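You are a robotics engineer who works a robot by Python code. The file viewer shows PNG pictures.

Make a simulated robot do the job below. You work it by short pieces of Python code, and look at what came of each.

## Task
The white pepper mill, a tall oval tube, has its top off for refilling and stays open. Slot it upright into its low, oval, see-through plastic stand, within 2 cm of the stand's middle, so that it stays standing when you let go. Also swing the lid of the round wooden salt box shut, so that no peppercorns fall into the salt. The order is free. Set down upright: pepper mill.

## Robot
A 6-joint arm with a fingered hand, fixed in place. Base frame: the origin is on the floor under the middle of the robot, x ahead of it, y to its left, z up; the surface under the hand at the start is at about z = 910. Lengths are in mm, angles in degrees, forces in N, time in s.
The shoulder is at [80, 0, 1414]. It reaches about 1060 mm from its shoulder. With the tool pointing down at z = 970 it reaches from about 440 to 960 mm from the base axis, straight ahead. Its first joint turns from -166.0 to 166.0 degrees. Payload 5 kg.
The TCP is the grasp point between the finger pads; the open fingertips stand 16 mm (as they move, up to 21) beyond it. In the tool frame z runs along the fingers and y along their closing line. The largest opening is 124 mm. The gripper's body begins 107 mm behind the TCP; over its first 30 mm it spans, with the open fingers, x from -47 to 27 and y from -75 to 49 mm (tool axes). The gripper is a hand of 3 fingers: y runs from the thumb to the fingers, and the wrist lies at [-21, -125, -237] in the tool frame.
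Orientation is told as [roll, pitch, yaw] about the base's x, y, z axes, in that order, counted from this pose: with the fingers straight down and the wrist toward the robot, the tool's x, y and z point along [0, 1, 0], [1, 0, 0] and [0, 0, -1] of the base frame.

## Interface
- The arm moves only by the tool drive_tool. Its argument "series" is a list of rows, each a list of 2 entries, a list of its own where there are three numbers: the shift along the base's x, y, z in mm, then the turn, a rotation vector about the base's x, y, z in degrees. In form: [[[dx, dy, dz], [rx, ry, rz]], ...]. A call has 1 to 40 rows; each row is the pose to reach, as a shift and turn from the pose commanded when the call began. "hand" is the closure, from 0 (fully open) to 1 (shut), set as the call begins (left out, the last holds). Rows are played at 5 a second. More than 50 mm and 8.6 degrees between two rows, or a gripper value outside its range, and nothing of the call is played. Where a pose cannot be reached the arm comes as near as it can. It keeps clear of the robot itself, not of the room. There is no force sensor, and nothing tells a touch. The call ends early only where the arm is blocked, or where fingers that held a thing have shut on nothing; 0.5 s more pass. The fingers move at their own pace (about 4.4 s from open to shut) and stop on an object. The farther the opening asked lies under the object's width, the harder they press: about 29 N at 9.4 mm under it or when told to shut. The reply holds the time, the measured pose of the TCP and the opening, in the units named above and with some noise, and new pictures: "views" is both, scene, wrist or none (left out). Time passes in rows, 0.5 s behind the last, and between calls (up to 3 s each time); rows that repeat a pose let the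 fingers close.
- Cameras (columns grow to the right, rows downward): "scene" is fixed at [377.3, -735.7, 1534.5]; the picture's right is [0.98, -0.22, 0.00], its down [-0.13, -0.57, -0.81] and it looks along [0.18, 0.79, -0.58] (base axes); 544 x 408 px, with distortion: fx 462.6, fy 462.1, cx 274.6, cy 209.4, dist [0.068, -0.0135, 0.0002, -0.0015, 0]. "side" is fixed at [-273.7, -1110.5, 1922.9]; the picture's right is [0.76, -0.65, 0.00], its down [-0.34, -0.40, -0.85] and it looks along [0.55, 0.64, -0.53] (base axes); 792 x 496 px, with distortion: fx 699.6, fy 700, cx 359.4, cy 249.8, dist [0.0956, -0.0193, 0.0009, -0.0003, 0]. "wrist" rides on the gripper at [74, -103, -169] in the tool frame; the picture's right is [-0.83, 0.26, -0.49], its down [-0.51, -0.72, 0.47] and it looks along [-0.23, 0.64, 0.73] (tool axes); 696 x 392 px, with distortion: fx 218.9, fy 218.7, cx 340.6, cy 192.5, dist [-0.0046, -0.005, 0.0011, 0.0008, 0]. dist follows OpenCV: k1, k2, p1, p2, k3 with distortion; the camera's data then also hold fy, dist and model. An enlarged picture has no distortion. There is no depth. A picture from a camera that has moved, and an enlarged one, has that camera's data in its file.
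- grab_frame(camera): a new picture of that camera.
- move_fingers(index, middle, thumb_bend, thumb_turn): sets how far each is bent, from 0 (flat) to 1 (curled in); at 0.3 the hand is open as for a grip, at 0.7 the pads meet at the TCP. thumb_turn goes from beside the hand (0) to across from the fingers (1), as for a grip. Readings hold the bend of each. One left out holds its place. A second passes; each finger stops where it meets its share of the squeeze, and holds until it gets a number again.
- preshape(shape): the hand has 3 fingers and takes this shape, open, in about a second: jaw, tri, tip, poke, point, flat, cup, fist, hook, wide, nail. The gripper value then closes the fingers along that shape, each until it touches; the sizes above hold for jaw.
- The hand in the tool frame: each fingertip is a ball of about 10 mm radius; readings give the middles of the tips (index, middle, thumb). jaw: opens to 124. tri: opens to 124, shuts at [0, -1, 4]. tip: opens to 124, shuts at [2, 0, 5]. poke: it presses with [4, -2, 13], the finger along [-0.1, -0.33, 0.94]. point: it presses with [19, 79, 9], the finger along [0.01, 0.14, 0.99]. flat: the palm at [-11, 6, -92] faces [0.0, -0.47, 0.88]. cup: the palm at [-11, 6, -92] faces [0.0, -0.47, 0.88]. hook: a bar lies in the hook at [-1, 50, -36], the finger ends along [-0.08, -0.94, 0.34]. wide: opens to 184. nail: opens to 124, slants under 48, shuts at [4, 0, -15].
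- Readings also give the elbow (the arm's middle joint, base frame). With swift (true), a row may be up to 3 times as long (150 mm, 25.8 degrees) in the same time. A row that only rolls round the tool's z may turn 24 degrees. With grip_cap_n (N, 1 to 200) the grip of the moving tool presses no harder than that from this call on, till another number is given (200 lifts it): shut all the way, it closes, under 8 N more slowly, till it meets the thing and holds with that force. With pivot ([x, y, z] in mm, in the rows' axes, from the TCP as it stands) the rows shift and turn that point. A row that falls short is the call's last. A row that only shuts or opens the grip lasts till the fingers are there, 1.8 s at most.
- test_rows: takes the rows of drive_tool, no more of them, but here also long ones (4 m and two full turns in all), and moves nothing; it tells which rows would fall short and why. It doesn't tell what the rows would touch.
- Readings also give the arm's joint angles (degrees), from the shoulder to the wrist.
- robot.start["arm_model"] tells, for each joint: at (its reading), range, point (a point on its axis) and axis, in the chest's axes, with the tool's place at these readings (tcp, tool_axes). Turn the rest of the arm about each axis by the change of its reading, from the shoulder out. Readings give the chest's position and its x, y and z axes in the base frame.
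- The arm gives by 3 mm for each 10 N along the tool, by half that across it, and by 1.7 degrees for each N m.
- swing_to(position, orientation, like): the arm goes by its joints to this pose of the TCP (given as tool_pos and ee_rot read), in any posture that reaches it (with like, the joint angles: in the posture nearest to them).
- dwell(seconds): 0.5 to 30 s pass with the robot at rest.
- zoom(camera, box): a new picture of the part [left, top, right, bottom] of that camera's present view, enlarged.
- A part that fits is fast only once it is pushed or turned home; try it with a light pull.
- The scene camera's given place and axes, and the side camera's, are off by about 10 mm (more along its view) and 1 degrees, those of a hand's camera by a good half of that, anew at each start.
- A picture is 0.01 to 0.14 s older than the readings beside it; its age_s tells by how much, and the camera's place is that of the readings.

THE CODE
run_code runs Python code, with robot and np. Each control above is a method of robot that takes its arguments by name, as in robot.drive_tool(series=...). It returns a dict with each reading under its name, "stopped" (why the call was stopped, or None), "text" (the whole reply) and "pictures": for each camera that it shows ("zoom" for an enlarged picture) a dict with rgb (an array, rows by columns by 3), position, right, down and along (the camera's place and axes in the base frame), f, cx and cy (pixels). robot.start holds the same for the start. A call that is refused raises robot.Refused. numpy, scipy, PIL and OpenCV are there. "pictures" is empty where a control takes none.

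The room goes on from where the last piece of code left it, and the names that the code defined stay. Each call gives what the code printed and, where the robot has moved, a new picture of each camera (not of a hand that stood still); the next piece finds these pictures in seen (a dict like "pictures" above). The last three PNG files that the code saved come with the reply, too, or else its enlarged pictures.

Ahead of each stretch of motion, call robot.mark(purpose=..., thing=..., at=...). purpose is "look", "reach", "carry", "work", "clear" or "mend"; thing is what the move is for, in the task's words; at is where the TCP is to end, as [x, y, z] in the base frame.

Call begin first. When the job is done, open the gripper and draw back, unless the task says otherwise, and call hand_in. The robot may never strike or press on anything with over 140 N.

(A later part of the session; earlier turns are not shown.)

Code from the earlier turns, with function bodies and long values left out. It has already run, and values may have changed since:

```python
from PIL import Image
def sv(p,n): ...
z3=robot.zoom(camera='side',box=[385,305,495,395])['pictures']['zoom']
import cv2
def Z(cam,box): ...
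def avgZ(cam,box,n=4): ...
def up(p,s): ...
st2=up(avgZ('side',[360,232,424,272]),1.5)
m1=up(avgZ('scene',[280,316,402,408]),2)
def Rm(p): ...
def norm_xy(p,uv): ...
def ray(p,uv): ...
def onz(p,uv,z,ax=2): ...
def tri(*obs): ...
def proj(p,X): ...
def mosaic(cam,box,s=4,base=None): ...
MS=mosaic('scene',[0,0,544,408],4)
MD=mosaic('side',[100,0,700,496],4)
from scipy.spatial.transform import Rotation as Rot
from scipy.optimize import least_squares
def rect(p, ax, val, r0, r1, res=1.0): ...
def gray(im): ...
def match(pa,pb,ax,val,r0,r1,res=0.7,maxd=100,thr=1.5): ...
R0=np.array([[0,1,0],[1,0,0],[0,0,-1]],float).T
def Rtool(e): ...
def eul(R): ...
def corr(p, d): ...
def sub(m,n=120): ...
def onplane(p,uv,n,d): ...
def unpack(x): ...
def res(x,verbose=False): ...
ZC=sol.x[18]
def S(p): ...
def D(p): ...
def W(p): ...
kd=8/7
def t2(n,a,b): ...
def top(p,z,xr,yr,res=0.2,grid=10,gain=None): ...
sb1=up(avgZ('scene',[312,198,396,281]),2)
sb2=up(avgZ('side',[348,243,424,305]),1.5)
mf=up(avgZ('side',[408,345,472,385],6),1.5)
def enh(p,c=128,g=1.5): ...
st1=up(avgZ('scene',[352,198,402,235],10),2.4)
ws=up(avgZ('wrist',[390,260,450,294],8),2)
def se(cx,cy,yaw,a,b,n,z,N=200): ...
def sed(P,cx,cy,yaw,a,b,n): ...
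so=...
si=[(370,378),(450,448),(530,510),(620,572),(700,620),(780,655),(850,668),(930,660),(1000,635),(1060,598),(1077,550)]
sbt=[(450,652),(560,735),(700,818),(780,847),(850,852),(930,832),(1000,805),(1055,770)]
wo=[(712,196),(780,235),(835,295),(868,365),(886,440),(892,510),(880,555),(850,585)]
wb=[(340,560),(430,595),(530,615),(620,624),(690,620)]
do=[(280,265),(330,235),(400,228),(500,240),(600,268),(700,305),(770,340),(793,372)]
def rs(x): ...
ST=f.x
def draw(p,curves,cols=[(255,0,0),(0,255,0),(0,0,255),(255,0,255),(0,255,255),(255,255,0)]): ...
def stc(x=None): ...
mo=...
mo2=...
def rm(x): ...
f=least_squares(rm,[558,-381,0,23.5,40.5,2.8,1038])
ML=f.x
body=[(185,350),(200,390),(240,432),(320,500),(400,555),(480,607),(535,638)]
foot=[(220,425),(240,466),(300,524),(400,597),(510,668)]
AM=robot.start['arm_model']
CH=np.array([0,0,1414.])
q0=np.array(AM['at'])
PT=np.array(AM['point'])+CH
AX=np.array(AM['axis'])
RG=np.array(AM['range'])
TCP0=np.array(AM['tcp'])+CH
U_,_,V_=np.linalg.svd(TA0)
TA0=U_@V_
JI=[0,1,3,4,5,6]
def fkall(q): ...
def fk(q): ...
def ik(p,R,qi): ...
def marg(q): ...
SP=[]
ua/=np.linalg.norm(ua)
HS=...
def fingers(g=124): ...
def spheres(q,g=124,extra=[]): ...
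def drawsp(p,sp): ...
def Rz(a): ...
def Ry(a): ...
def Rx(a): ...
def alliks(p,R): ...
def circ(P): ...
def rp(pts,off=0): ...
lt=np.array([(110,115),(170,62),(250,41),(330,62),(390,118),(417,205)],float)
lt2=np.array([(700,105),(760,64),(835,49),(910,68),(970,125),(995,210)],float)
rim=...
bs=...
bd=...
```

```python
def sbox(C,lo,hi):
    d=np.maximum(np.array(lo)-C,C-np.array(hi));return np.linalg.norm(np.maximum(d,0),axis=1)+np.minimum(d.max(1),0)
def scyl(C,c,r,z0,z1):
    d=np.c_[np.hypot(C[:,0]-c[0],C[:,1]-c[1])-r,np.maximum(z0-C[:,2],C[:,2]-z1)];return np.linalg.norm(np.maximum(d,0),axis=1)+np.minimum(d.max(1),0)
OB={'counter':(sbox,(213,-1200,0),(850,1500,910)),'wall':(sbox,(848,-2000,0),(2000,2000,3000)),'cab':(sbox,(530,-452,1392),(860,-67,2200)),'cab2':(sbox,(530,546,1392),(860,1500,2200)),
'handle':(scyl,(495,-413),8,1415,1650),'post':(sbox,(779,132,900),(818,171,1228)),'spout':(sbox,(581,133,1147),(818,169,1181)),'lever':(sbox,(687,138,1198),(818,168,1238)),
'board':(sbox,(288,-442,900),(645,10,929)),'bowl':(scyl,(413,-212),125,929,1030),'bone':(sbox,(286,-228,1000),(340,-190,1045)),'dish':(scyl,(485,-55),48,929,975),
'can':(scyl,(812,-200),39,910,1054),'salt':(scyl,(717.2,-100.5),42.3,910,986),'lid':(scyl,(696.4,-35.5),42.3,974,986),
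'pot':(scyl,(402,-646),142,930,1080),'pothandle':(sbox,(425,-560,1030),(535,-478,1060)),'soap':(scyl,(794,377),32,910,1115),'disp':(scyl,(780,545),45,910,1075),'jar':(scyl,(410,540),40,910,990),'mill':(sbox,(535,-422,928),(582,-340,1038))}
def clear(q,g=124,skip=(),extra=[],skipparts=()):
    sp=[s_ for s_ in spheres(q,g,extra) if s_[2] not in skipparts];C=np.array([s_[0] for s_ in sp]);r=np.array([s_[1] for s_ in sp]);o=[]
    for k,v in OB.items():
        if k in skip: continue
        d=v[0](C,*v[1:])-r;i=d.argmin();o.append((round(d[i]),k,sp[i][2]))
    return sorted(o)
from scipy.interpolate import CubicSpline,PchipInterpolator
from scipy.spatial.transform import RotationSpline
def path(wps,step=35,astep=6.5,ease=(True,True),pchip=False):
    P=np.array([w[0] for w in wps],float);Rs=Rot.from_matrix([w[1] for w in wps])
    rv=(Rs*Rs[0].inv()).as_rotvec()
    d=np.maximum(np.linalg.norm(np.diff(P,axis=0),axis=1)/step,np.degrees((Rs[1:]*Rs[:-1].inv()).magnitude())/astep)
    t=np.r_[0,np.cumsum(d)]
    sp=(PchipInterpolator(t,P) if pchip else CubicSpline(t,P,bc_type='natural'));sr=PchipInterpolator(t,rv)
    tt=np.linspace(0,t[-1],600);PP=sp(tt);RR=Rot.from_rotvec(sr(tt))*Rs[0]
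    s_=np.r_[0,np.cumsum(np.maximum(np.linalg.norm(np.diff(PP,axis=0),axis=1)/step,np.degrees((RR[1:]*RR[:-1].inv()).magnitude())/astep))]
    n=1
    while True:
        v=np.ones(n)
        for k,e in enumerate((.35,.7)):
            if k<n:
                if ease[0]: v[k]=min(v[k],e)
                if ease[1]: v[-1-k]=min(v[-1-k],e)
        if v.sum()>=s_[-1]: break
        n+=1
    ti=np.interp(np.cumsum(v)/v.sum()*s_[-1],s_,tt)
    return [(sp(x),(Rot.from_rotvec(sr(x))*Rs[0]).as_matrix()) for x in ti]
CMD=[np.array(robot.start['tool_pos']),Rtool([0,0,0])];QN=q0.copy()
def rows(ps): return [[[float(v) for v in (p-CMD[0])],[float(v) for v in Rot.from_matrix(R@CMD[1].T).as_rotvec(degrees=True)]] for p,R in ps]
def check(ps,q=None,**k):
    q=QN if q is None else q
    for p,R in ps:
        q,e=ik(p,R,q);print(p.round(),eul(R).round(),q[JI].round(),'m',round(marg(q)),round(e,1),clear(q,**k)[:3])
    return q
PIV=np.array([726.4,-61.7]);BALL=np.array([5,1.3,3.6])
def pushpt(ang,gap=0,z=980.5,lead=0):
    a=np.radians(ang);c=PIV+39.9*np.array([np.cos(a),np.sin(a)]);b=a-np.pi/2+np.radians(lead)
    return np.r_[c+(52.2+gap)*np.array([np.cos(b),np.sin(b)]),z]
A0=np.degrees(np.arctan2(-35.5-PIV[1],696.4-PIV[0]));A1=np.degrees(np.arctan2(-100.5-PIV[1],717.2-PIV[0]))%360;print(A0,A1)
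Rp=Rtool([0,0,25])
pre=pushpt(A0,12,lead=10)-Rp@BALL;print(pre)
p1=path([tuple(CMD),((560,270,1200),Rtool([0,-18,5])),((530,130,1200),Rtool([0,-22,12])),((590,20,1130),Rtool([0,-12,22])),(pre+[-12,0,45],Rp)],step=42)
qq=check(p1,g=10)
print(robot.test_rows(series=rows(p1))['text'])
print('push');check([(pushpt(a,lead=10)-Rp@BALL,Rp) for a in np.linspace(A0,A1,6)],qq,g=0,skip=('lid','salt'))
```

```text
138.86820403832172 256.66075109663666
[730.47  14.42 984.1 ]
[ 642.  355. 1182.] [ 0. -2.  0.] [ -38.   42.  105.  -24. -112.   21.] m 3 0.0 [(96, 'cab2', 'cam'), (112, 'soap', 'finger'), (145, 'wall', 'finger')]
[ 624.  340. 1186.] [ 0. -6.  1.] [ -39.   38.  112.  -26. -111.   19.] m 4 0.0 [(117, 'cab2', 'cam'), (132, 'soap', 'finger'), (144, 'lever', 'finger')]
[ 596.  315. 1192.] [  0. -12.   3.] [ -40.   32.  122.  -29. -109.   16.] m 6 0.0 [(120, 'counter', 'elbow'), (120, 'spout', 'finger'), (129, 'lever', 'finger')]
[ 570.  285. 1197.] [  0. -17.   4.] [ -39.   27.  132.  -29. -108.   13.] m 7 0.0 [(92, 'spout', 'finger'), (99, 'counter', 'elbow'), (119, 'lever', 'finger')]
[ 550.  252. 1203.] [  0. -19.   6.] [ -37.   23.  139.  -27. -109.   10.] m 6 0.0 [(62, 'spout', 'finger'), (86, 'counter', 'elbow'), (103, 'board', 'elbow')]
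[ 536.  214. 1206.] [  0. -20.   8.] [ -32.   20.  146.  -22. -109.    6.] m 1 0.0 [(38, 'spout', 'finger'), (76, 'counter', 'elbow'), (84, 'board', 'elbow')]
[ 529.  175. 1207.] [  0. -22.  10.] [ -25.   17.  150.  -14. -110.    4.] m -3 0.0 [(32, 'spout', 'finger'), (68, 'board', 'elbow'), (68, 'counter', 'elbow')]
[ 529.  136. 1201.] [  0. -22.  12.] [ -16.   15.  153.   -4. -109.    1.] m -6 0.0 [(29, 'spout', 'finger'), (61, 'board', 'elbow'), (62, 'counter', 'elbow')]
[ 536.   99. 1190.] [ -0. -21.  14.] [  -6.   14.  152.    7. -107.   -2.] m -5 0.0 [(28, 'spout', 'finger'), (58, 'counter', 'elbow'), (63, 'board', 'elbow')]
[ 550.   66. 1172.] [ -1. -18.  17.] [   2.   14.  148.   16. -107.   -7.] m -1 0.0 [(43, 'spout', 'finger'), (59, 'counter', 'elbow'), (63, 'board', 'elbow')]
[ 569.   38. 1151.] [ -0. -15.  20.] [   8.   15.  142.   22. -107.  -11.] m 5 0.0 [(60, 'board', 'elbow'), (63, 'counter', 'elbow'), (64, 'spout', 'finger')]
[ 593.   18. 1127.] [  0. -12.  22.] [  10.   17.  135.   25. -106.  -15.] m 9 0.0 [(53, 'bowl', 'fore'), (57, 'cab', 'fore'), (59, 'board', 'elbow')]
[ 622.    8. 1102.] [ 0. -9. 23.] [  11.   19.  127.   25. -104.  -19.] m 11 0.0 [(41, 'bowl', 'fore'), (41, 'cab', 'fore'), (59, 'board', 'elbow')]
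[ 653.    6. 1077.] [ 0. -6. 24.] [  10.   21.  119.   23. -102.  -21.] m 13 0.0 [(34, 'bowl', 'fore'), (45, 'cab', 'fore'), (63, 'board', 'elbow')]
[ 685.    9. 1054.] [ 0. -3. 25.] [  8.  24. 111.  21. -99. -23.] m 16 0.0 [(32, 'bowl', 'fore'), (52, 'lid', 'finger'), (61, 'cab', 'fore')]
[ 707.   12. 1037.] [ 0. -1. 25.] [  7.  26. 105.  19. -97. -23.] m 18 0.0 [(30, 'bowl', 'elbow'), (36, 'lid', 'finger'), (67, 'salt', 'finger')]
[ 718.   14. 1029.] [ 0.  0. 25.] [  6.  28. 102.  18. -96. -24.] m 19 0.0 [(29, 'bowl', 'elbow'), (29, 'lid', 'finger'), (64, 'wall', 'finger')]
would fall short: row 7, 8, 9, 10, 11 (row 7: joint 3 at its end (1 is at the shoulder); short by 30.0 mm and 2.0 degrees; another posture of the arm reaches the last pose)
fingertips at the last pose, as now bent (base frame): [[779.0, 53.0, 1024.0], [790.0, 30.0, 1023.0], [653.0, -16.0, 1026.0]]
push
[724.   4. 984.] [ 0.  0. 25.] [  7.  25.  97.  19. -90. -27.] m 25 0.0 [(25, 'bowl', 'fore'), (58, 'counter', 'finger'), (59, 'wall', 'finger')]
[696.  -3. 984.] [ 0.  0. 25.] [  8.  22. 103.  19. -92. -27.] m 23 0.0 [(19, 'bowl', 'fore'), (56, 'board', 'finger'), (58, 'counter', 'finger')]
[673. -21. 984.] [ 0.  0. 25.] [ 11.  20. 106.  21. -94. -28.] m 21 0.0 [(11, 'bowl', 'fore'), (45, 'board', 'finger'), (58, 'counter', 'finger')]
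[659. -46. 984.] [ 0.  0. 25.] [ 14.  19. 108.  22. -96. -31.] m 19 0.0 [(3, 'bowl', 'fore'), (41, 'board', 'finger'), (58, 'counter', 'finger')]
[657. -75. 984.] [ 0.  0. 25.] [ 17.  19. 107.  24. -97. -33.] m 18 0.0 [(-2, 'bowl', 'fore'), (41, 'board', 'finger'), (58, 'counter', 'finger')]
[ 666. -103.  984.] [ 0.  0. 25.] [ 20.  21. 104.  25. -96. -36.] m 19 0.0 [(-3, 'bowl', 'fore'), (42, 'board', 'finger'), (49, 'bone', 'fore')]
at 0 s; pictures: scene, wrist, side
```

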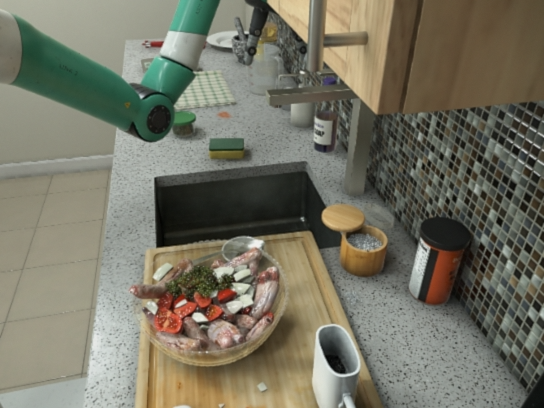

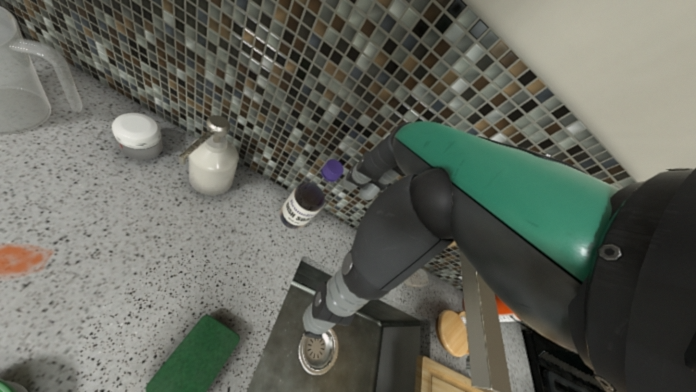

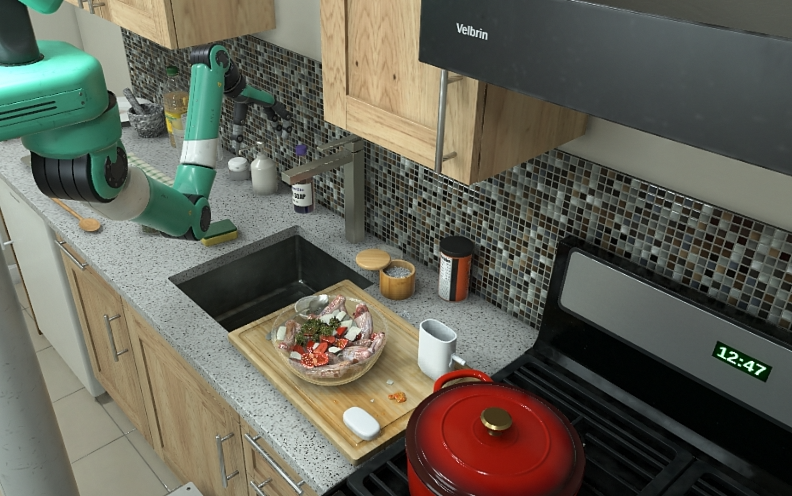

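```python
print('push')
for yaw in (-20,0,25,50,70,85):
    for pit in (0,8,15):
        R=Rtool([0,pit,yaw]);o=[]
        for a in (A0-10,200,A1):
            q,e=ik(pushpt(a,lead=5)-R@BALL,R,[10,25,0,100,yaw/2,-95,-yaw]);o.append((round(marg(q)),clear(q,g=0,skip=('lid','salt','board'))[0]))
        print(yaw,pit,o)
print('cross')
for x,z in ((560,1215),(600,1230),(630,1235)):
    for pit in (-15,-22,-30):
        for yaw in (0,20):
            R=Rtool([0,pit,yaw]);o=[]
            for y in (150,90):
                q,e=ik(np.array([x,y,z]),R,[-10,20,0,140,0,-105,0]);o.append((q[[3,5]].round().tolist(),clear(q,g=0)[0]))
            print(x,z,pit,yaw,o)
print('grasp')
for tilt in (35,40,45,50):
    for dy,ro in ((0,0),(0,6),(0,10),(-4,6),(-4,10)):
        Rg=Rz(dy)@Rx(-ro)@Ry(-tilt)@Rz(90)@R0;o=[]
        for p,yw in (([553,-381,1024.],.6),([553,-381,1060.],.6),([800,25,1016.],17.5)):
            q,e=ik(np.array(p),Rz(yw)@Rg,[40,35,0,80,55,-105,-130]);o.append((round(marg(q)),clear(q,g=100,skip=('mill','lid'))[:2]))
        print(tilt,dy,ro,o)
```

```text
push
-20 0 [(26, (-3, 'spout', 'cam')), (22, (31, 'spout', 'cam')), (23, (21, 'bowl', 'fore'))]
-20 8 [(19, (6, 'spout', 'cam')), (14, (39, 'spout', 'cam')), (15, (18, 'bowl', 'fore'))]
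-20 15 [(14, (13, 'spout', 'cam')), (9, (42, 'bowl', 'fore')), (10, (18, 'bowl', 'fore'))]
0 0 [(28, (28, 'spout', 'cam')), (24, (30, 'bowl', 'fore')), (24, (3, 'bowl', 'fore'))]
0 8 [(21, (28, 'spout', 'cam')), (16, (30, 'bowl', 'fore')), (16, (10, 'bowl', 'fore'))]
0 15 [(16, (26, 'wall', 'hand')), (10, (33, 'bowl', 'fore')), (10, (11, 'bowl', 'fore'))]
25 0 [(26, (24, 'bowl', 'fore')), (20, (7, 'bowl', 'fore')), (19, (-1, 'bowl', 'fore'))]
25 8 [(20, (28, 'bowl', 'elbow')), (14, (20, 'bowl', 'fore')), (13, (1, 'bowl', 'fore'))]
25 15 [(16, (25, 'wall', 'hand')), (9, (25, 'bowl', 'elbow')), (8, (10, 'bowl', 'elbow'))]
50 0 [(19, (19, 'bowl', 'elbow')), (12, (2, 'bowl', 'fore')), (11, (-1, 'bowl', 'fore'))]
50 8 [(16, (33, 'bowl', 'elbow')), (8, (13, 'bowl', 'fore')), (7, (5, 'bowl', 'elbow'))]
50 15 [(13, (35, 'wall', 'hand')), (5, (19, 'bowl', 'elbow')), (4, (10, 'bowl', 'elbow'))]
70 0 [(13, (40, 'bowl', 'elbow')), (5, (8, 'bowl', 'elbow')), (3, (9, 'bowl', 'elbow'))]
70 8 [(11, (51, 'bowl', 'elbow')), (2, (15, 'bowl', 'elbow')), (1, (14, 'bowl', 'elbow'))]
70 15 [(9, (49, 'wall', 'hand')), (0, (22, 'bowl', 'elbow')), (-1, (18, 'bowl', 'elbow'))]
85 0 [(8, (47, 'wall', 'fore')), (-1, (19, 'bowl', 'elbow')), (-3, (30, 'bowl', 'elbow'))]
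85 8 [(7, (44, 'wall', 'fore')), (-2, (23, 'bowl', 'elbow')), (-4, (27, 'bowl', 'elbow'))]
85 15 [(6, (41, 'wall', 'fore')), (-3, (28, 'bowl', 'elbow')), (-4, (27, 'bowl', 'elbow'))]
cross
560 1215 -15 0 [([143.0, -118.0], (22, 'spout', 'finger')), ([146.0, -119.0], (37, 'spout', 'finger'))]
560 1215 -15 20 [([144.0, -117.0], (21, 'spout', 'finger')), ([145.0, -119.0], (35, 'spout', 'finger'))]
560 1215 -22 0 [([146.0, -109.0], (24, 'spout', 'finger')), ([150.0, -110.0], (37, 'spout', 'finger'))]
560 1215 -22 20 [([147.0, -108.0], (22, 'spout', 'finger')), ([148.0, -109.0], (36, 'spout', 'finger'))]
560 1215 -30 0 [([149.0, -97.0], (25, 'spout', 'finger')), ([152.0, -97.0], (39, 'spout', 'finger'))]
560 1215 -30 20 [([150.0, -96.0], (24, 'spout', 'finger')), ([150.0, -97.0], (37, 'spout', 'finger'))]
600 1230 -15 0 [([137.0, -116.0], (33, 'spout', 'finger')), ([140.0, -118.0], (47, 'spout', 'finger'))]
600 1230 -15 20 [([137.0, -116.0], (33, 'spout', 'finger')), ([138.0, -117.0], (45, 'spout', 'finger'))]
600 1230 -22 0 [([141.0, -108.0], (31, 'spout', 'finger')), ([144.0, -109.0], (48, 'spout', 'finger'))]
600 1230 -22 20 [([141.0, -107.0], (31, 'spout', 'finger')), ([142.0, -108.0], (46, 'spout', 'finger'))]
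600 1230 -30 0 [([144.0, -97.0], (30, 'spout', 'finger')), ([147.0, -97.0], (49, 'spout', 'finger'))]
600 1230 -30 20 [([144.0, -96.0], (30, 'spout', 'finger')), ([145.0, -97.0], (47, 'spout', 'finger'))]
630 1235 -15 0 [([132.0, -114.0], (30, 'lever', 'finger')), ([135.0, -115.0], (45, 'lever', 'finger'))]
630 1235 -15 20 [([132.0, -113.0], (26, 'lever', 'finger')), ([133.0, -114.0], (40, 'cab', 'wrist'))]
630 1235 -22 0 [([136.0, -106.0], (33, 'lever', 'finger')), ([139.0, -107.0], (48, 'lever', 'finger'))]
630 1235 -22 20 [([136.0, -105.0], (29, 'lever', 'finger')), ([137.0, -106.0], (47, 'bowl', 'elbow'))]
630 1235 -30 0 [([139.0, -95.0], (35, 'lever', 'finger')), ([142.0, -96.0], (49, 'lever', 'finger'))]
630 1235 -30 20 [([139.0, -94.0], (30, 'lever', 'finger')), ([140.0, -95.0], (50, 'lever', 'finger'))]
grasp
35 0 0 [(-6, [(11, 'bone', 'elbow'), (14, 'pot', 'cam')]), (-8, [(17, 'bone', 'elbow'), (31, 'pothandle', 'finger')]), (17, [(17, 'wall', 'finger'), (28, 'post', 'finger')])]
35 0 6 [(-5, [(4, 'bone', 'elbow'), (12, 'bowl', 'finger')]), (-8, [(10, 'bone', 'elbow'), (25, 'bowl', 'elbow')]), (17, [(17, 'wall', 'finger'), (27, 'post', 'finger')])]
35 0 10 [(-5, [(1, 'bone', 'elbow'), (8, 'bowl', 'finger')]), (-8, [(6, 'bone', 'elbow'), (20, 'bowl', 'elbow')]), (17, [(17, 'wall', 'finger'), (25, 'post', 'finger')])]
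35 -4 6 [(-3, [(3, 'bone', 'elbow'), (14, 'bowl', 'finger')]), (-6, [(6, 'bone', 'elbow'), (21, 'bowl', 'elbow')]), (19, [(21, 'wall', 'finger'), (24, 'post', 'finger')])]
35 -4 10 [(-3, [(0, 'bone', 'elbow'), (10, 'bowl', 'finger')]), (-6, [(3, 'bone', 'elbow'), (17, 'bowl', 'elbow')]), (18, [(21, 'wall', 'finger'), (22, 'post', 'finger')])]
40 0 0 [(-3, [(2, 'pot', 'cam'), (10, 'bone', 'elbow')]), (-6, [(13, 'bone', 'elbow'), (27, 'bowl', 'elbow')]), (20, [(17, 'wall', 'finger'), (29, 'post', 'finger')])]
40 0 6 [(-3, [(6, 'bone', 'elbow'), (9, 'bowl', 'finger')]), (-5, [(8, 'bone', 'elbow'), (22, 'bowl', 'elbow')]), (19, [(17, 'wall', 'finger'), (27, 'post', 'finger')])]
40 0 10 [(-2, [(4, 'bone', 'elbow'), (5, 'bowl', 'finger')]), (-5, [(5, 'bone', 'elbow'), (18, 'bowl', 'elbow')]), (19, [(17, 'wall', 'finger'), (26, 'post', 'finger')])]
40 -4 6 [(-1, [(6, 'bone', 'elbow'), (11, 'bowl', 'finger')]), (-3, [(6, 'bone', 'elbow'), (19, 'bowl', 'elbow')]), (22, [(21, 'wall', 'finger'), (25, 'bowl', 'elbow')])]
40 -4 10 [(0, [(5, 'bone', 'fore'), (8, 'bowl', 'finger')]), (-3, [(3, 'bone', 'elbow'), (16, 'bowl', 'elbow')]), (21, [(21, 'wall', 'finger'), (24, 'post', 'finger')])]
45 0 0 [(-1, [(-8, 'pot', 'cam'), (12, 'bone', 'elbow')]), (-3, [(13, 'bone', 'elbow'), (21, 'pot', 'cam')]), (23, [(17, 'wall', 'finger'), (20, 'bowl', 'elbow')])]
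45 0 6 [(-1, [(5, 'pot', 'cam'), (6, 'bowl', 'finger')]), (-3, [(10, 'bone', 'elbow'), (22, 'bowl', 'elbow')]), (22, [(17, 'wall', 'finger'), (20, 'bowl', 'elbow')])]
45 0 10 [(0, [(3, 'bowl', 'finger'), (8, 'bone', 'fore')]), (-3, [(7, 'bone', 'elbow'), (19, 'bowl', 'elbow')]), (22, [(17, 'wall', 'finger'), (20, 'bowl', 'elbow')])]
45 -4 6 [(2, [(8, 'bowl', 'finger'), (10, 'bone', 'fore')]), (-1, [(10, 'bone', 'elbow'), (21, 'bowl', 'elbow')]), (25, [(17, 'bowl', 'elbow'), (21, 'wall', 'finger')])]
45 -4 10 [(2, [(5, 'bowl', 'finger'), (7, 'bone', 'fore')]), (-1, [(8, 'bone', 'elbow'), (19, 'bowl', 'elbow')]), (24, [(19, 'bowl', 'elbow'), (21, 'wall', 'finger')])]
50 0 0 [(1, [(-10, 'pot', 'cam'), (8, 'bowl', 'finger')]), (-1, [(8, 'pot', 'cam'), (16, 'bone', 'elbow')]), (26, [(11, 'bowl', 'fore'), (17, 'wall', 'finger')])]
50 0 6 [(2, [(-3, 'pot', 'cam'), (3, 'bowl', 'finger')]), (-1, [(14, 'bone', 'elbow'), (20, 'pot', 'cam')]), (25, [(13, 'bowl', 'fore'), (17, 'wall', 'finger')])]
50 0 10 [(2, [(1, 'bowl', 'finger'), (3, 'pot', 'cam')]), (0, [(12, 'bone', 'elbow'), (23, 'bowl', 'elbow')]), (25, [(15, 'bowl', 'fore'), (17, 'wall', 'finger')])]
50 -4 6 [(4, [(5, 'bowl', 'finger'), (10, 'pot', 'cam')]), (2, [(15, 'bone', 'elbow'), (25, 'bowl', 'elbow')]), (28, [(11, 'bowl', 'fore'), (21, 'wall', 'finger')])]
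50 -4 10 [(4, [(4, 'bowl', 'finger'), (12, 'bone', 'fore')]), (2, [(15, 'bone', 'fore'), (25, 'bowl', 'elbow')]), (28, [(14, 'bowl', 'fore'), (21, 'wall', 'finger')])]
at 0 s; pictures: none, as the robot has not moved
```

```python
t2('wing',(1090,1080),(915,1068));t2('wingL',(745,1050),(672,1130))
def ssph(C,c,r): return np.linalg.norm(C-np.array(c),axis=1)-r
OB['bowl']=(scyl,(414,-211),124,929,1012);OB['food']=(scyl,(414,-211),85,929,1033);OB['bone']=(ssph,(303,-208,1030),17);OB['bone2']=(ssph,(495,-150,1022),20);OB['bone3']=(ssph,(485,-297,1012),16);OB['wing']=(ssph,(515,-205,1015),25)
def fingers(g=124):
    if np.isscalar(g): yt=yf=g/2+10
    else: yt,yf=g
    k=yt/72;o=[((0,-yt,3),11),((0,-yt+6*k-8*(1-k),-25),15),((0,-62+25*(1-k),-48),15)]
    k=yf/72
    for x in (9,-16): o+=[((x,yf,6),11),((x,yf+7+8*(1-k),-13),12),((x,42+35*k,-40),13),((x,45+15*k,-65),15)]
    return o
for tilt in (10,20,30,40):
    for sh,ro in ((0,10),(20,4),(20,9),(32,7),(32,12)):
        Rg=Ry(-tilt)@Rx(ro)@Rz(-90)@R0;o=[]
        for p,yw in (([558,-381,1023.],.6),([558,-381,1090.],.6),([805,26,1015.],17.5),([805,26,1060.],17.5)):
            R=Rz(yw)@Rg;q,e=ik(np.array(p)-R@[-2,-sh,5],R,[20,20,0,100,-20,-90,60]);o.append((round(marg(q)),clear(q,g=(57+sh,57-sh),skip=('mill','lid'))[:2]))
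        print(tilt,sh,ro,*o)
print('push')
for yaw in (-45,-30,-15,0,15):
    for pit in (0,8):
        R=Rtool([0,pit,yaw]);o=[]
        for a in (A0-10,200,A1):
            q,e=ik(pushpt(a,lead=5)-R@BALL,R,[10,25,0,100,yaw/2,-95,-yaw]);o.append((round(marg(q)),clear(q,g=0,skip=('lid','salt','board'))[0]))
        print(yaw,pit,o)
```

```text
wing [ 512.33 -202.22 1022.71] [0.2, 0.2]
wingL [ 378.02 -133.9  1004.86] [0.5, 0.5]
10 0 10 (7, [(4, 'bone', 'fore'), (8, 'pothandle', 'finger')]) (-1, [(6, 'bone', 'elbow'), (15, 'cab', 'fore')]) (13, [(-6, 'wall', 'cam'), (-4, 'post', 'cam')]) (8, [(-6, 'wall', 'cam'), (9, 'lever', 'cam')])
10 20 4 (12, [(1, 'pothandle', 'finger'), (6, 'bone', 'fore')]) (4, [(8, 'bone', 'elbow'), (17, 'bowl', 'elbow')]) (15, [(-9, 'lever', 'wrist'), (-7, 'wall', 'cam')]) (11, [(-7, 'wall', 'cam'), (4, 'lever', 'cam')])
10 20 9 (10, [(-1, 'pothandle', 'finger'), (0, 'bone', 'fore')]) (1, [(4, 'bone', 'elbow'), (18, 'cab', 'fore')]) (14, [(-11, 'wall', 'cam'), (12, 'post', 'cam')]) (10, [(-11, 'wall', 'cam'), (20, 'post', 'cam')])
10 32 7 (12, [(-6, 'pothandle', 'finger'), (-1, 'bone', 'fore')]) (4, [(5, 'bone', 'elbow'), (21, 'bowl', 'elbow')]) (15, [(-14, 'wall', 'cam'), (15, 'lever', 'wrist')]) (11, [(-14, 'wall', 'cam'), (24, 'post', 'cam')])
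10 32 12 (9, [(-7, 'pothandle', 'finger'), (-3, 'bone', 'fore')]) (1, [(4, 'bone', 'elbow'), (17, 'cab', 'fore')]) (15, [(-18, 'wall', 'cam'), (34, 'post', 'cam')]) (10, [(-18, 'wall', 'cam'), (40, 'post', 'cam')])
20 0 10 (14, [(0, 'bone', 'fore'), (7, 'pothandle', 'finger')]) (5, [(8, 'bone', 'fore'), (17, 'bowl', 'elbow')]) (19, [(2, 'wall', 'finger'), (6, 'post', 'cam')]) (14, [(2, 'wall', 'finger'), (19, 'lever', 'cam')])
20 20 4 (19, [(-2, 'bone', 'fore'), (1, 'pothandle', 'finger')]) (10, [(8, 'bone', 'fore'), (20, 'bowl', 'elbow')]) (21, [(2, 'lever', 'wrist'), (3, 'wall', 'finger')]) (17, [(3, 'wall', 'finger'), (14, 'post', 'cam')])
20 20 9 (16, [(-2, 'bone', 'fore'), (-2, 'pothandle', 'finger')]) (7, [(6, 'bone', 'fore'), (16, 'bowl', 'elbow')]) (20, [(2, 'wall', 'finger'), (21, 'post', 'cam')]) (15, [(2, 'wall', 'finger'), (30, 'post', 'cam')])
20 32 7 (18, [(-7, 'pothandle', 'finger'), (-3, 'bone', 'fore')]) (9, [(5, 'bone', 'fore'), (17, 'bowl', 'elbow')]) (22, [(3, 'wall', 'finger'), (25, 'lever', 'wrist')]) (17, [(3, 'wall', 'finger'), (33, 'post', 'cam')])
20 32 12 (16, [(-9, 'pothandle', 'finger'), (-4, 'bone', 'fore')]) (7, [(7, 'bone', 'fore'), (17, 'bowl', 'elbow')]) (21, [(1, 'wall', 'finger'), (42, 'post', 'cam')]) (16, [(1, 'wall', 'finger'), (43, 'post', 'finger')])
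30 0 10 (23, [(-2, 'bone', 'fore'), (7, 'pothandle', 'finger')]) (13, [(13, 'bone', 'fore'), (26, 'bowl', 'fore')]) (27, [(1, 'wall', 'finger'), (22, 'post', 'cam')]) (22, [(1, 'wall', 'finger'), (28, 'lever', 'cam')])
30 20 4 (28, [(-2, 'bone', 'fore'), (1, 'pothandle', 'finger')]) (18, [(13, 'bone', 'fore'), (24, 'bowl', 'fore')]) (29, [(3, 'wall', 'finger'), (18, 'spout', 'wrist')]) (24, [(3, 'wall', 'finger'), (24, 'lever', 'cam')])
30 20 9 (25, [(-8, 'bone', 'fore'), (-2, 'pothandle', 'finger')]) (15, [(9, 'bone', 'fore'), (25, 'bowl', 'fore')]) (28, [(1, 'wall', 'finger'), (34, 'post', 'cam')]) (23, [(1, 'wall', 'finger'), (41, 'lever', 'cam')])
30 32 7 (27, [(-10, 'bone', 'fore'), (-7, 'pothandle', 'finger')]) (17, [(8, 'bone', 'fore'), (24, 'bowl', 'fore')]) (29, [(2, 'wall', 'finger'), (38, 'post', 'cam')]) (24, [(2, 'wall', 'finger'), (42, 'post', 'finger')])
30 32 12 (24, [(-13, 'pothandle', 'finger'), (-11, 'bone', 'fore')]) (14, [(4, 'bone', 'fore'), (26, 'pothandle', 'finger')]) (29, [(0, 'wall', 'finger'), (44, 'post', 'finger')]) (23, [(0, 'wall', 'finger'), (44, 'post', 'finger')])
40 0 10 (28, [(5, 'bone', 'fore'), (7, 'pothandle', 'finger')]) (23, [(12, 'bone', 'fore'), (28, 'pothandle', 'finger')]) (37, [(0, 'wall', 'finger'), (27, 'spout', 'wrist')]) (31, [(0, 'wall', 'finger'), (35, 'lever', 'cam')])
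40 20 4 (29, [(1, 'pothandle', 'finger'), (3, 'bone', 'fore')]) (24, [(11, 'bone', 'fore'), (30, 'pothandle', 'finger')]) (39, [(4, 'wall', 'finger'), (18, 'spout', 'wrist')]) (33, [(4, 'wall', 'finger'), (32, 'lever', 'cam')])
40 20 9 (31, [(-2, 'pothandle', 'finger'), (0, 'bone', 'fore')]) (25, [(9, 'bone', 'fore'), (27, 'pothandle', 'finger')]) (38, [(1, 'wall', 'finger'), (40, 'spout', 'wrist')]) (33, [(1, 'wall', 'finger'), (43, 'post', 'finger')])
40 32 7 (32, [(-9, 'pothandle', 'finger'), (-2, 'bone', 'fore')]) (26, [(7, 'bone', 'fore'), (27, 'pothandle', 'finger')]) (39, [(2, 'wall', 'finger'), (42, 'spout', 'wrist')]) (34, [(2, 'wall', 'finger'), (43, 'post', 'finger')])
40 32 12 (34, [(-13, 'pothandle', 'finger'), (0, 'bone', 'fore')]) (24, [(9, 'bone', 'fore'), (24, 'pothandle', 'finger')]) (39, [(-1, 'wall', 'finger'), (44, 'post', 'finger')]) (33, [(-1, 'wall', 'finger'), (44, 'post', 'finger')])
push
-45 0 [(19, (-25, 'spout', 'cam')), (15, (8, 'spout', 'cam')), (17, (53, 'bowl', 'fore'))]
-45 8 [(14, (-7, 'spout', 'cam')), (9, (26, 'spout', 'cam')), (11, (47, 'bowl', 'fore'))]
-30 0 [(24, (-14, 'spout', 'cam')), (20, (19, 'spout', 'cam')), (22, (41, 'bowl', 'fore'))]
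-30 8 [(17, (-2, 'spout', 'cam')), (13, (32, 'spout', 'cam')), (14, (38, 'bowl', 'fore'))]
-15 0 [(27, (4, 'spout', 'cam')), (23, (37, 'spout', 'cam')), (24, (29, 'bowl', 'fore'))]
-15 8 [(20, (10, 'spout', 'cam')), (15, (44, 'spout', 'cam')), (16, (31, 'bowl', 'fore'))]
0 0 [(28, (28, 'spout', 'cam')), (24, (41, 'bowl', 'fore')), (24, (19, 'bowl', 'fore'))]
0 8 [(21, (28, 'spout', 'cam')), (16, (44, 'bowl', 'fore')), (16, (24, 'bowl', 'fore'))]
15 0 [(28, (42, 'bowl', 'fore')), (22, (28, 'bowl', 'fore')), (21, (15, 'bowl', 'fore'))]
15 8 [(21, (35, 'wall', 'hand')), (15, (36, 'bowl', 'fore')), (14, (19, 'bowl', 'fore'))]
at 0 s; pictures: none, as the robot has not moved
```

```python
b1=up(avgZ('scene',[120,258,196,315],2),1.5);b2=up(avgZ('side',[258,314,330,359],2),1.1)
Image.fromarray(np.hstack([drawsp(S(b1),[(np.array([303,-208,1030.]),17,'')])[:540],drawsp(D(b2),[(np.array([303,-208,1030.]),17,'')])[:540]])).save('a.png')
e1=up(avgZ('scene',[90,50,220,148],2),2)
Image.fromarray(drawsp(S(e1),[s_ for s_ in spheres(q0) if s_[2] in('elbow','fore')])).save('b.png')
def schain(C,P,r): return np.min(np.linalg.norm(C[:,None]-np.array(P)[None],axis=2),1)-r
OB['pot']=(scyl,(400,-650),139,930,1072);OB['pothandle']=(schain,[(420,-512,1045),(432,-497,1045),(450,-493,1045),(468,-494,1045),(487,-500,1045),(504,-511,1045),(515,-530,1045),(510,-550,1045)],13)
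out=[]
for sgn in (90,-90):
  for tilt in (15,25,35,45,55):
    for dy in (-22,-15,-8,0):
      for sh,ro in ((0,-6),(0,0),(0,8),(20,4),(20,10),(32,8),(32,14)):
        Rg=Rz(dy)@Ry(-tilt)@Rx(-ro*np.sign(sgn))@Rz(sgn)@R0;o=[];m=[]
        for p,yw in (([558,-381,1023.],.6),([575,-378,1050.],.6),([805,26,1015.],17.5)):
            R=Rz(yw)@Rg;q,e=ik(np.array(p)-R@[-2,-sh,5],R,[20,20,0,100,-20,-90,60] if sgn<0 else [40,35,0,80,55,-105,-130]);m.append(round(marg(q)));o.append(clear(q,g=(57+sh,57-sh),skip=('mill','lid'))[:2])
        if min(m)>=1: out.append((min(x[0][0] for x in o),sgn,tilt,dy,sh,ro,m,o))
out.sort(reverse=True)
for sg in (90,-90):
    for o in [o for o in out if o[1]==sg][:12]: print(o)
```

```text
(20, 90, 45, -22, 0, -6, [10, 10, 35], [[(25, 'bone', 'fore'), (35, 'bowl', 'fore')], [(20, 'bone', 'fore'), (36, 'bowl', 'fore')], [(21, 'wall', 'finger'), (22, 'bowl', 'fore')]])
(18, 90, 45, -15, 0, 0, [8, 8, 32], [[(21, 'bone', 'fore'), (32, 'bone3', 'finger')], [(18, 'bone', 'fore'), (34, 'bowl', 'elbow')], [(24, 'post', 'finger'), (24, 'wall', 'finger')]])
(18, 90, 45, -15, 0, -6, [6, 6, 30], [[(26, 'bone', 'fore'), (29, 'pot', 'cam')], [(18, 'bone', 'elbow'), (35, 'bowl', 'elbow')], [(25, 'bowl', 'fore'), (27, 'food', 'fore')]])
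(16, 90, 55, -15, 0, 8, [19, 19, 43], [[(20, 'bone', 'fore'), (20, 'bone3', 'finger')], [(16, 'bone', 'fore'), (29, 'bowl', 'fore')], [(19, 'post', 'finger'), (19, 'wall', 'finger')]])
(16, 90, 45, -8, 0, 0, [4, 4, 27], [[(24, 'bone', 'elbow'), (27, 'bone3', 'finger')], [(16, 'bone', 'elbow'), (34, 'bowl', 'elbow')], [(25, 'wall', 'finger'), (28, 'post', 'finger')]])
(16, 90, 45, -22, 0, 0, [13, 12, 36], [[(23, 'bone', 'fore'), (31, 'bowl', 'fore')], [(16, 'bone', 'fore'), (33, 'bowl', 'fore')], [(17, 'wall', 'finger'), (21, 'post', 'finger')]])
(15, 90, 55, -8, 20, 4, [12, 12, 38], [[(15, 'bone3', 'finger'), (18, 'bowl', 'finger')], [(20, 'bone', 'fore'), (30, 'bowl', 'fore')], [(17, 'bowl', 'fore'), (17, 'post', 'finger')]])
(15, 90, 55, -8, 0, 8, [14, 14, 39], [[(15, 'bone3', 'finger'), (21, 'bowl', 'finger')], [(23, 'bone', 'fore'), (33, 'bowl', 'fore')], [(16, 'bowl', 'fore'), (23, 'post', 'finger')]])
(15, 90, 55, -22, 0, 0, [19, 19, 45], [[(24, 'bone', 'fore'), (24, 'bone3', 'finger')], [(20, 'bone', 'fore'), (30, 'bowl', 'fore')], [(15, 'bowl', 'fore'), (19, 'wall', 'finger')]])
(14, 90, 45, 0, 0, 8, [3, 2, 26], [[(20, 'bone', 'fore'), (20, 'bone3', 'finger')], [(14, 'bone', 'elbow'), (32, 'bowl', 'elbow')], [(23, 'wall', 'finger'), (27, 'post', 'finger')]])
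(14, 90, 45, -8, 0, 8, [8, 7, 30], [[(18, 'bone', 'fore'), (26, 'bone3', 'finger')], [(14, 'bone', 'fore'), (32, 'bowl', 'elbow')], [(21, 'post', 'finger'), (25, 'wall', 'finger')]])
(13, 90, 55, 0, 0, 8, [8, 8, 33], [[(13, 'bone3', 'finger'), (17, 'bowl', 'finger')], [(23, 'bone', 'fore'), (29, 'pot', 'cam')], [(17, 'bowl', 'fore'), (21, 'food', 'fore')]])
(4, -90, 55, -8, 20, 10, [29, 28, 47], [[(4, 'bone', 'fore'), (15, 'pothandle', 'finger')], [(5, 'bone', 'fore'), (26, 'bowl', 'fore')], [(8, 'wall', 'finger'), (25, 'spout', 'wrist')]])
(4, -90, 45, 0, 20, 4, [29, 28, 44], [[(4, 'bone', 'fore'), (18, 'pothandle', 'finger')], [(5, 'bone', 'fore'), (23, 'bowl', 'fore')], [(4, 'wall', 'finger'), (22, 'spout', 'wrist')]])
(4, -90, 45, -8, 20, 10, [29, 28, 41], [[(5, 'bone', 'fore'), (16, 'pothandle', 'finger')], [(4, 'bone', 'fore'), (20, 'bowl', 'fore')], [(8, 'wall', 'finger'), (20, 'spout', 'wrist')]])
(3, -90, 55, 0, 20, 4, [29, 28, 47], [[(3, 'bone', 'fore'), (14, 'pothandle', 'finger')], [(5, 'bone', 'fore'), (27, 'bowl', 'fore')], [(5, 'wall', 'finger'), (31, 'spout', 'wrist')]])
(3, -90, 55, -15, 32, 14, [30, 29, 48], [[(3, 'bone', 'fore'), (9, 'pothandle', 'finger')], [(3, 'bone', 'fore'), (21, 'pothandle', 'finger')], [(11, 'wall', 'finger'), (28, 'spout', 'wrist')]])
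(3, -90, 45, -22, 32, 14, [29, 28, 35], [[(4, 'bone', 'fore'), (13, 'pothandle', 'finger')], [(5, 'bone', 'fore'), (17, 'bowl', 'fore')], [(3, 'spout', 'wrist'), (18, 'wall', 'finger')]])
(2, -90, 55, 0, 32, 8, [32, 31, 48], [[(3, 'bone', 'fore'), (3, 'pothandle', 'hand')], [(5, 'bone', 'fore'), (24, 'bowl', 'fore')], [(2, 'wall', 'finger'), (41, 'salt', 'finger')]])
(2, -90, 55, 0, 0, 8, [28, 27, 45], [[(8, 'bone', 'fore'), (26, 'pothandle', 'finger')], [(10, 'bone', 'fore'), (32, 'bowl', 'fore')], [(2, 'wall', 'finger'), (31, 'spout', 'wrist')]])
(2, -90, 55, -8, 32, 8, [30, 29, 48], [[(2, 'bone', 'fore'), (8, 'pothandle', 'finger')], [(3, 'bone', 'fore'), (24, 'bowl', 'fore')], [(9, 'wall', 'finger'), (28, 'spout', 'wrist')]])
(2, -90, 45, 0, 0, 8, [27, 27, 43], [[(9, 'bone', 'fore'), (28, 'bowl', 'fore')], [(9, 'bone', 'fore'), (26, 'bowl', 'fore')], [(2, 'wall', 'finger'), (21, 'spout', 'wrist')]])
(2, -90, 45, -8, 32, 8, [30, 29, 41], [[(3, 'bone', 'fore'), (9, 'pothandle', 'finger')], [(2, 'bone', 'fore'), (19, 'bowl', 'fore')], [(9, 'wall', 'finger'), (23, 'spout', 'wrist')]])
(2, -90, 45, -15, 32, 14, [30, 29, 39], [[(3, 'bone', 'fore'), (9, 'pothandle', 'finger')], [(2, 'bone', 'fore'), (18, 'bowl', 'fore')], [(11, 'wall', 'finger'), (26, 'spout', 'wrist')]])
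at 0 s; pictures: a.png, b.png
```

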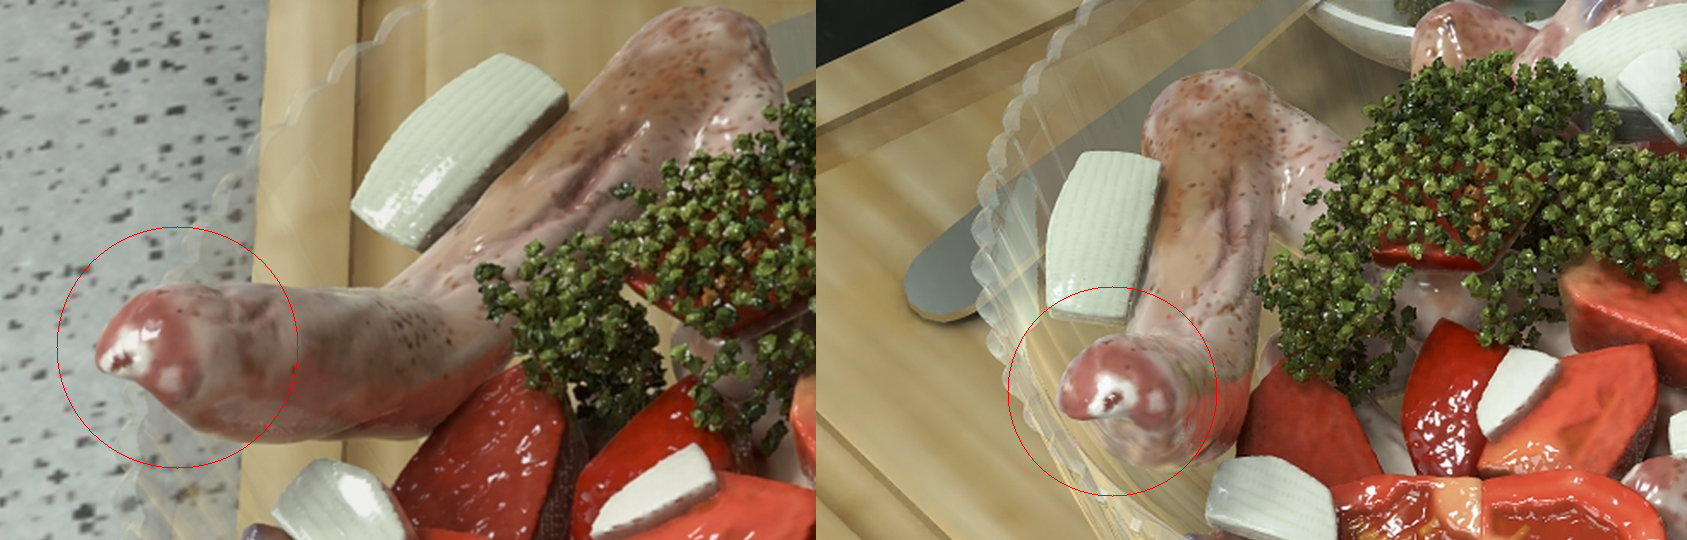

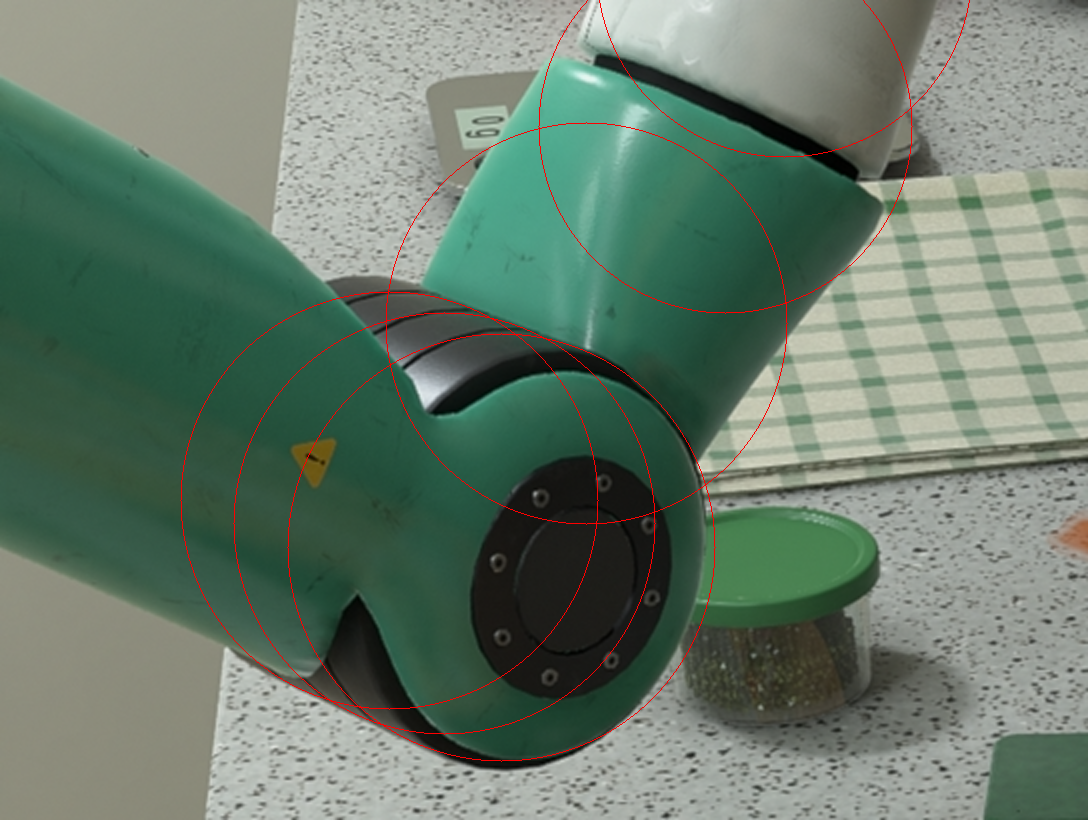

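```python
OB['bone']=(schain,[(303,-209,1031),(315,-205,1025)],12)
for i,s_ in enumerate(SP):
    if s_[3]=='elbow': SP[i]=(s_[0],s_[1],55,s_[3])
Rp=Rtool([0,3,12])
pre=pushpt(A0,11,lead=8)-Rp@BALL;print(pre)
p1=path([tuple(CMD),((632,262,1224),Rtool([0,-14,3])),((614,150,1243),Rtool([0,-22,6])),((622,58,1208),Rtool([0,-19,10])),((675,14,1105),Rtool([0,-6,12])),(pre+[-8,0,32],Rp)],step=42)
qq=check(p1,g=10)
print(robot.test_rows(series=rows(p1))['text'])
```

```text
[730.84  12.35 984.16]
[ 648.  350. 1186.] [ 0. -2.  0.] [ -37.   42.  104.  -24. -112.   21.] m 3 0.0 [(100, 'cab2', 'cam'), (109, 'soap', 'finger'), (139, 'wall', 'finger')]
[ 644.  325. 1198.] [ 0. -6.  1.] [ -36.   40.  111.  -25. -111.   18.] m 4 0.0 [(124, 'cab2', 'cam'), (124, 'soap', 'finger'), (129, 'lever', 'finger')]
[ 637.  289. 1213.] [  0. -11.   2.] [ -34.   37.  119.  -24. -110.   14.] m 5 0.0 [(97, 'lever', 'finger'), (98, 'spout', 'finger'), (135, 'post', 'finger')]
[ 630.  253. 1227.] [ -0. -15.   3.] [ -31.   34.  125.  -23. -110.   10.] m 5 0.0 [(66, 'lever', 'finger'), (71, 'spout', 'finger'), (126, 'post', 'finger')]
[ 623.  216. 1238.] [ -0. -19.   4.] [ -27.   32.  132.  -20. -109.    7.] m 6 0.0 [(45, 'lever', 'finger'), (53, 'spout', 'finger'), (117, 'counter', 'elbow')]
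[ 617.  178. 1243.] [  0. -21.   5.] [ -22.   29.  137.  -15. -108.    4.] m 7 0.0 [(42, 'lever', 'finger'), (43, 'spout', 'finger'), (99, 'board', 'elbow')]
[ 613.  138. 1242.] [ -0. -22.   6.] [ -16.   28.  140.   -9. -109.    2.] m 6 0.0 [(41, 'spout', 'finger'), (47, 'lever', 'finger'), (84, 'board', 'elbow')]
[ 614.  100. 1232.] [ -0. -21.   8.] [  -9.   26.  141.   -0. -109.    0.] m 6 0.0 [(44, 'spout', 'finger'), (49, 'lever', 'finger'), (75, 'board', 'elbow')]
[ 619.   66. 1214.] [ -0. -19.  10.] [  -2.   25.  139.    7. -108.   -2.] m 7 0.0 [(53, 'spout', 'finger'), (61, 'bowl', 'elbow'), (62, 'lever', 'finger')]
[ 631.   40. 1188.] [ -0. -17.  11.] [   2.   23.  136.   11. -106.   -5.] m 9 0.0 [(41, 'cab', 'wrist'), (52, 'bowl', 'elbow'), (65, 'board', 'elbow')]
[ 648.   25. 1155.] [ -0. -13.  11.] [   4.   24.  130.   12. -104.   -7.] m 11 0.0 [(18, 'cab', 'wrist'), (48, 'bowl', 'elbow'), (66, 'board', 'elbow')]
[ 666.   16. 1122.] [-0. -8. 12.] [   5.   24.  123.   12. -103.   -9.] m 12 0.0 [(15, 'cab', 'wrist'), (45, 'bowl', 'elbow'), (68, 'board', 'elbow')]
[ 685.   12. 1087.] [ 0. -4. 12.] [   5.   25.  116.   11. -101.  -11.] m 14 0.0 [(35, 'cab', 'fore'), (44, 'bowl', 'elbow'), (70, 'board', 'elbow')]
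[ 703.   12. 1053.] [ 0. -1. 12.] [  4.  26. 109.  10. -98. -11.] m 17 0.0 [(43, 'bowl', 'elbow'), (50, 'lid', 'finger'), (51, 'spout', 'cam')]
[ 716.   12. 1028.] [ 0.  2. 12.] [  4.  27. 104.   9. -96. -12.] m 19 0.0 [(26, 'lid', 'finger'), (42, 'spout', 'cam'), (43, 'bowl', 'elbow')]
[ 723.   12. 1016.] [-0.  3. 12.] [  3.  27. 101.   9. -95. -12.] m 20 0.0 [(16, 'lid', 'finger'), (38, 'spout', 'cam'), (43, 'bowl', 'elbow')]
every row is in reach
fingertips at the last pose, as now bent (base frame): [[790.0, 36.0, 1008.0], [796.0, 12.0, 1007.0], [652.0, -3.0, 1017.0]]
at 0 s; pictures: scene, wrist, side
```

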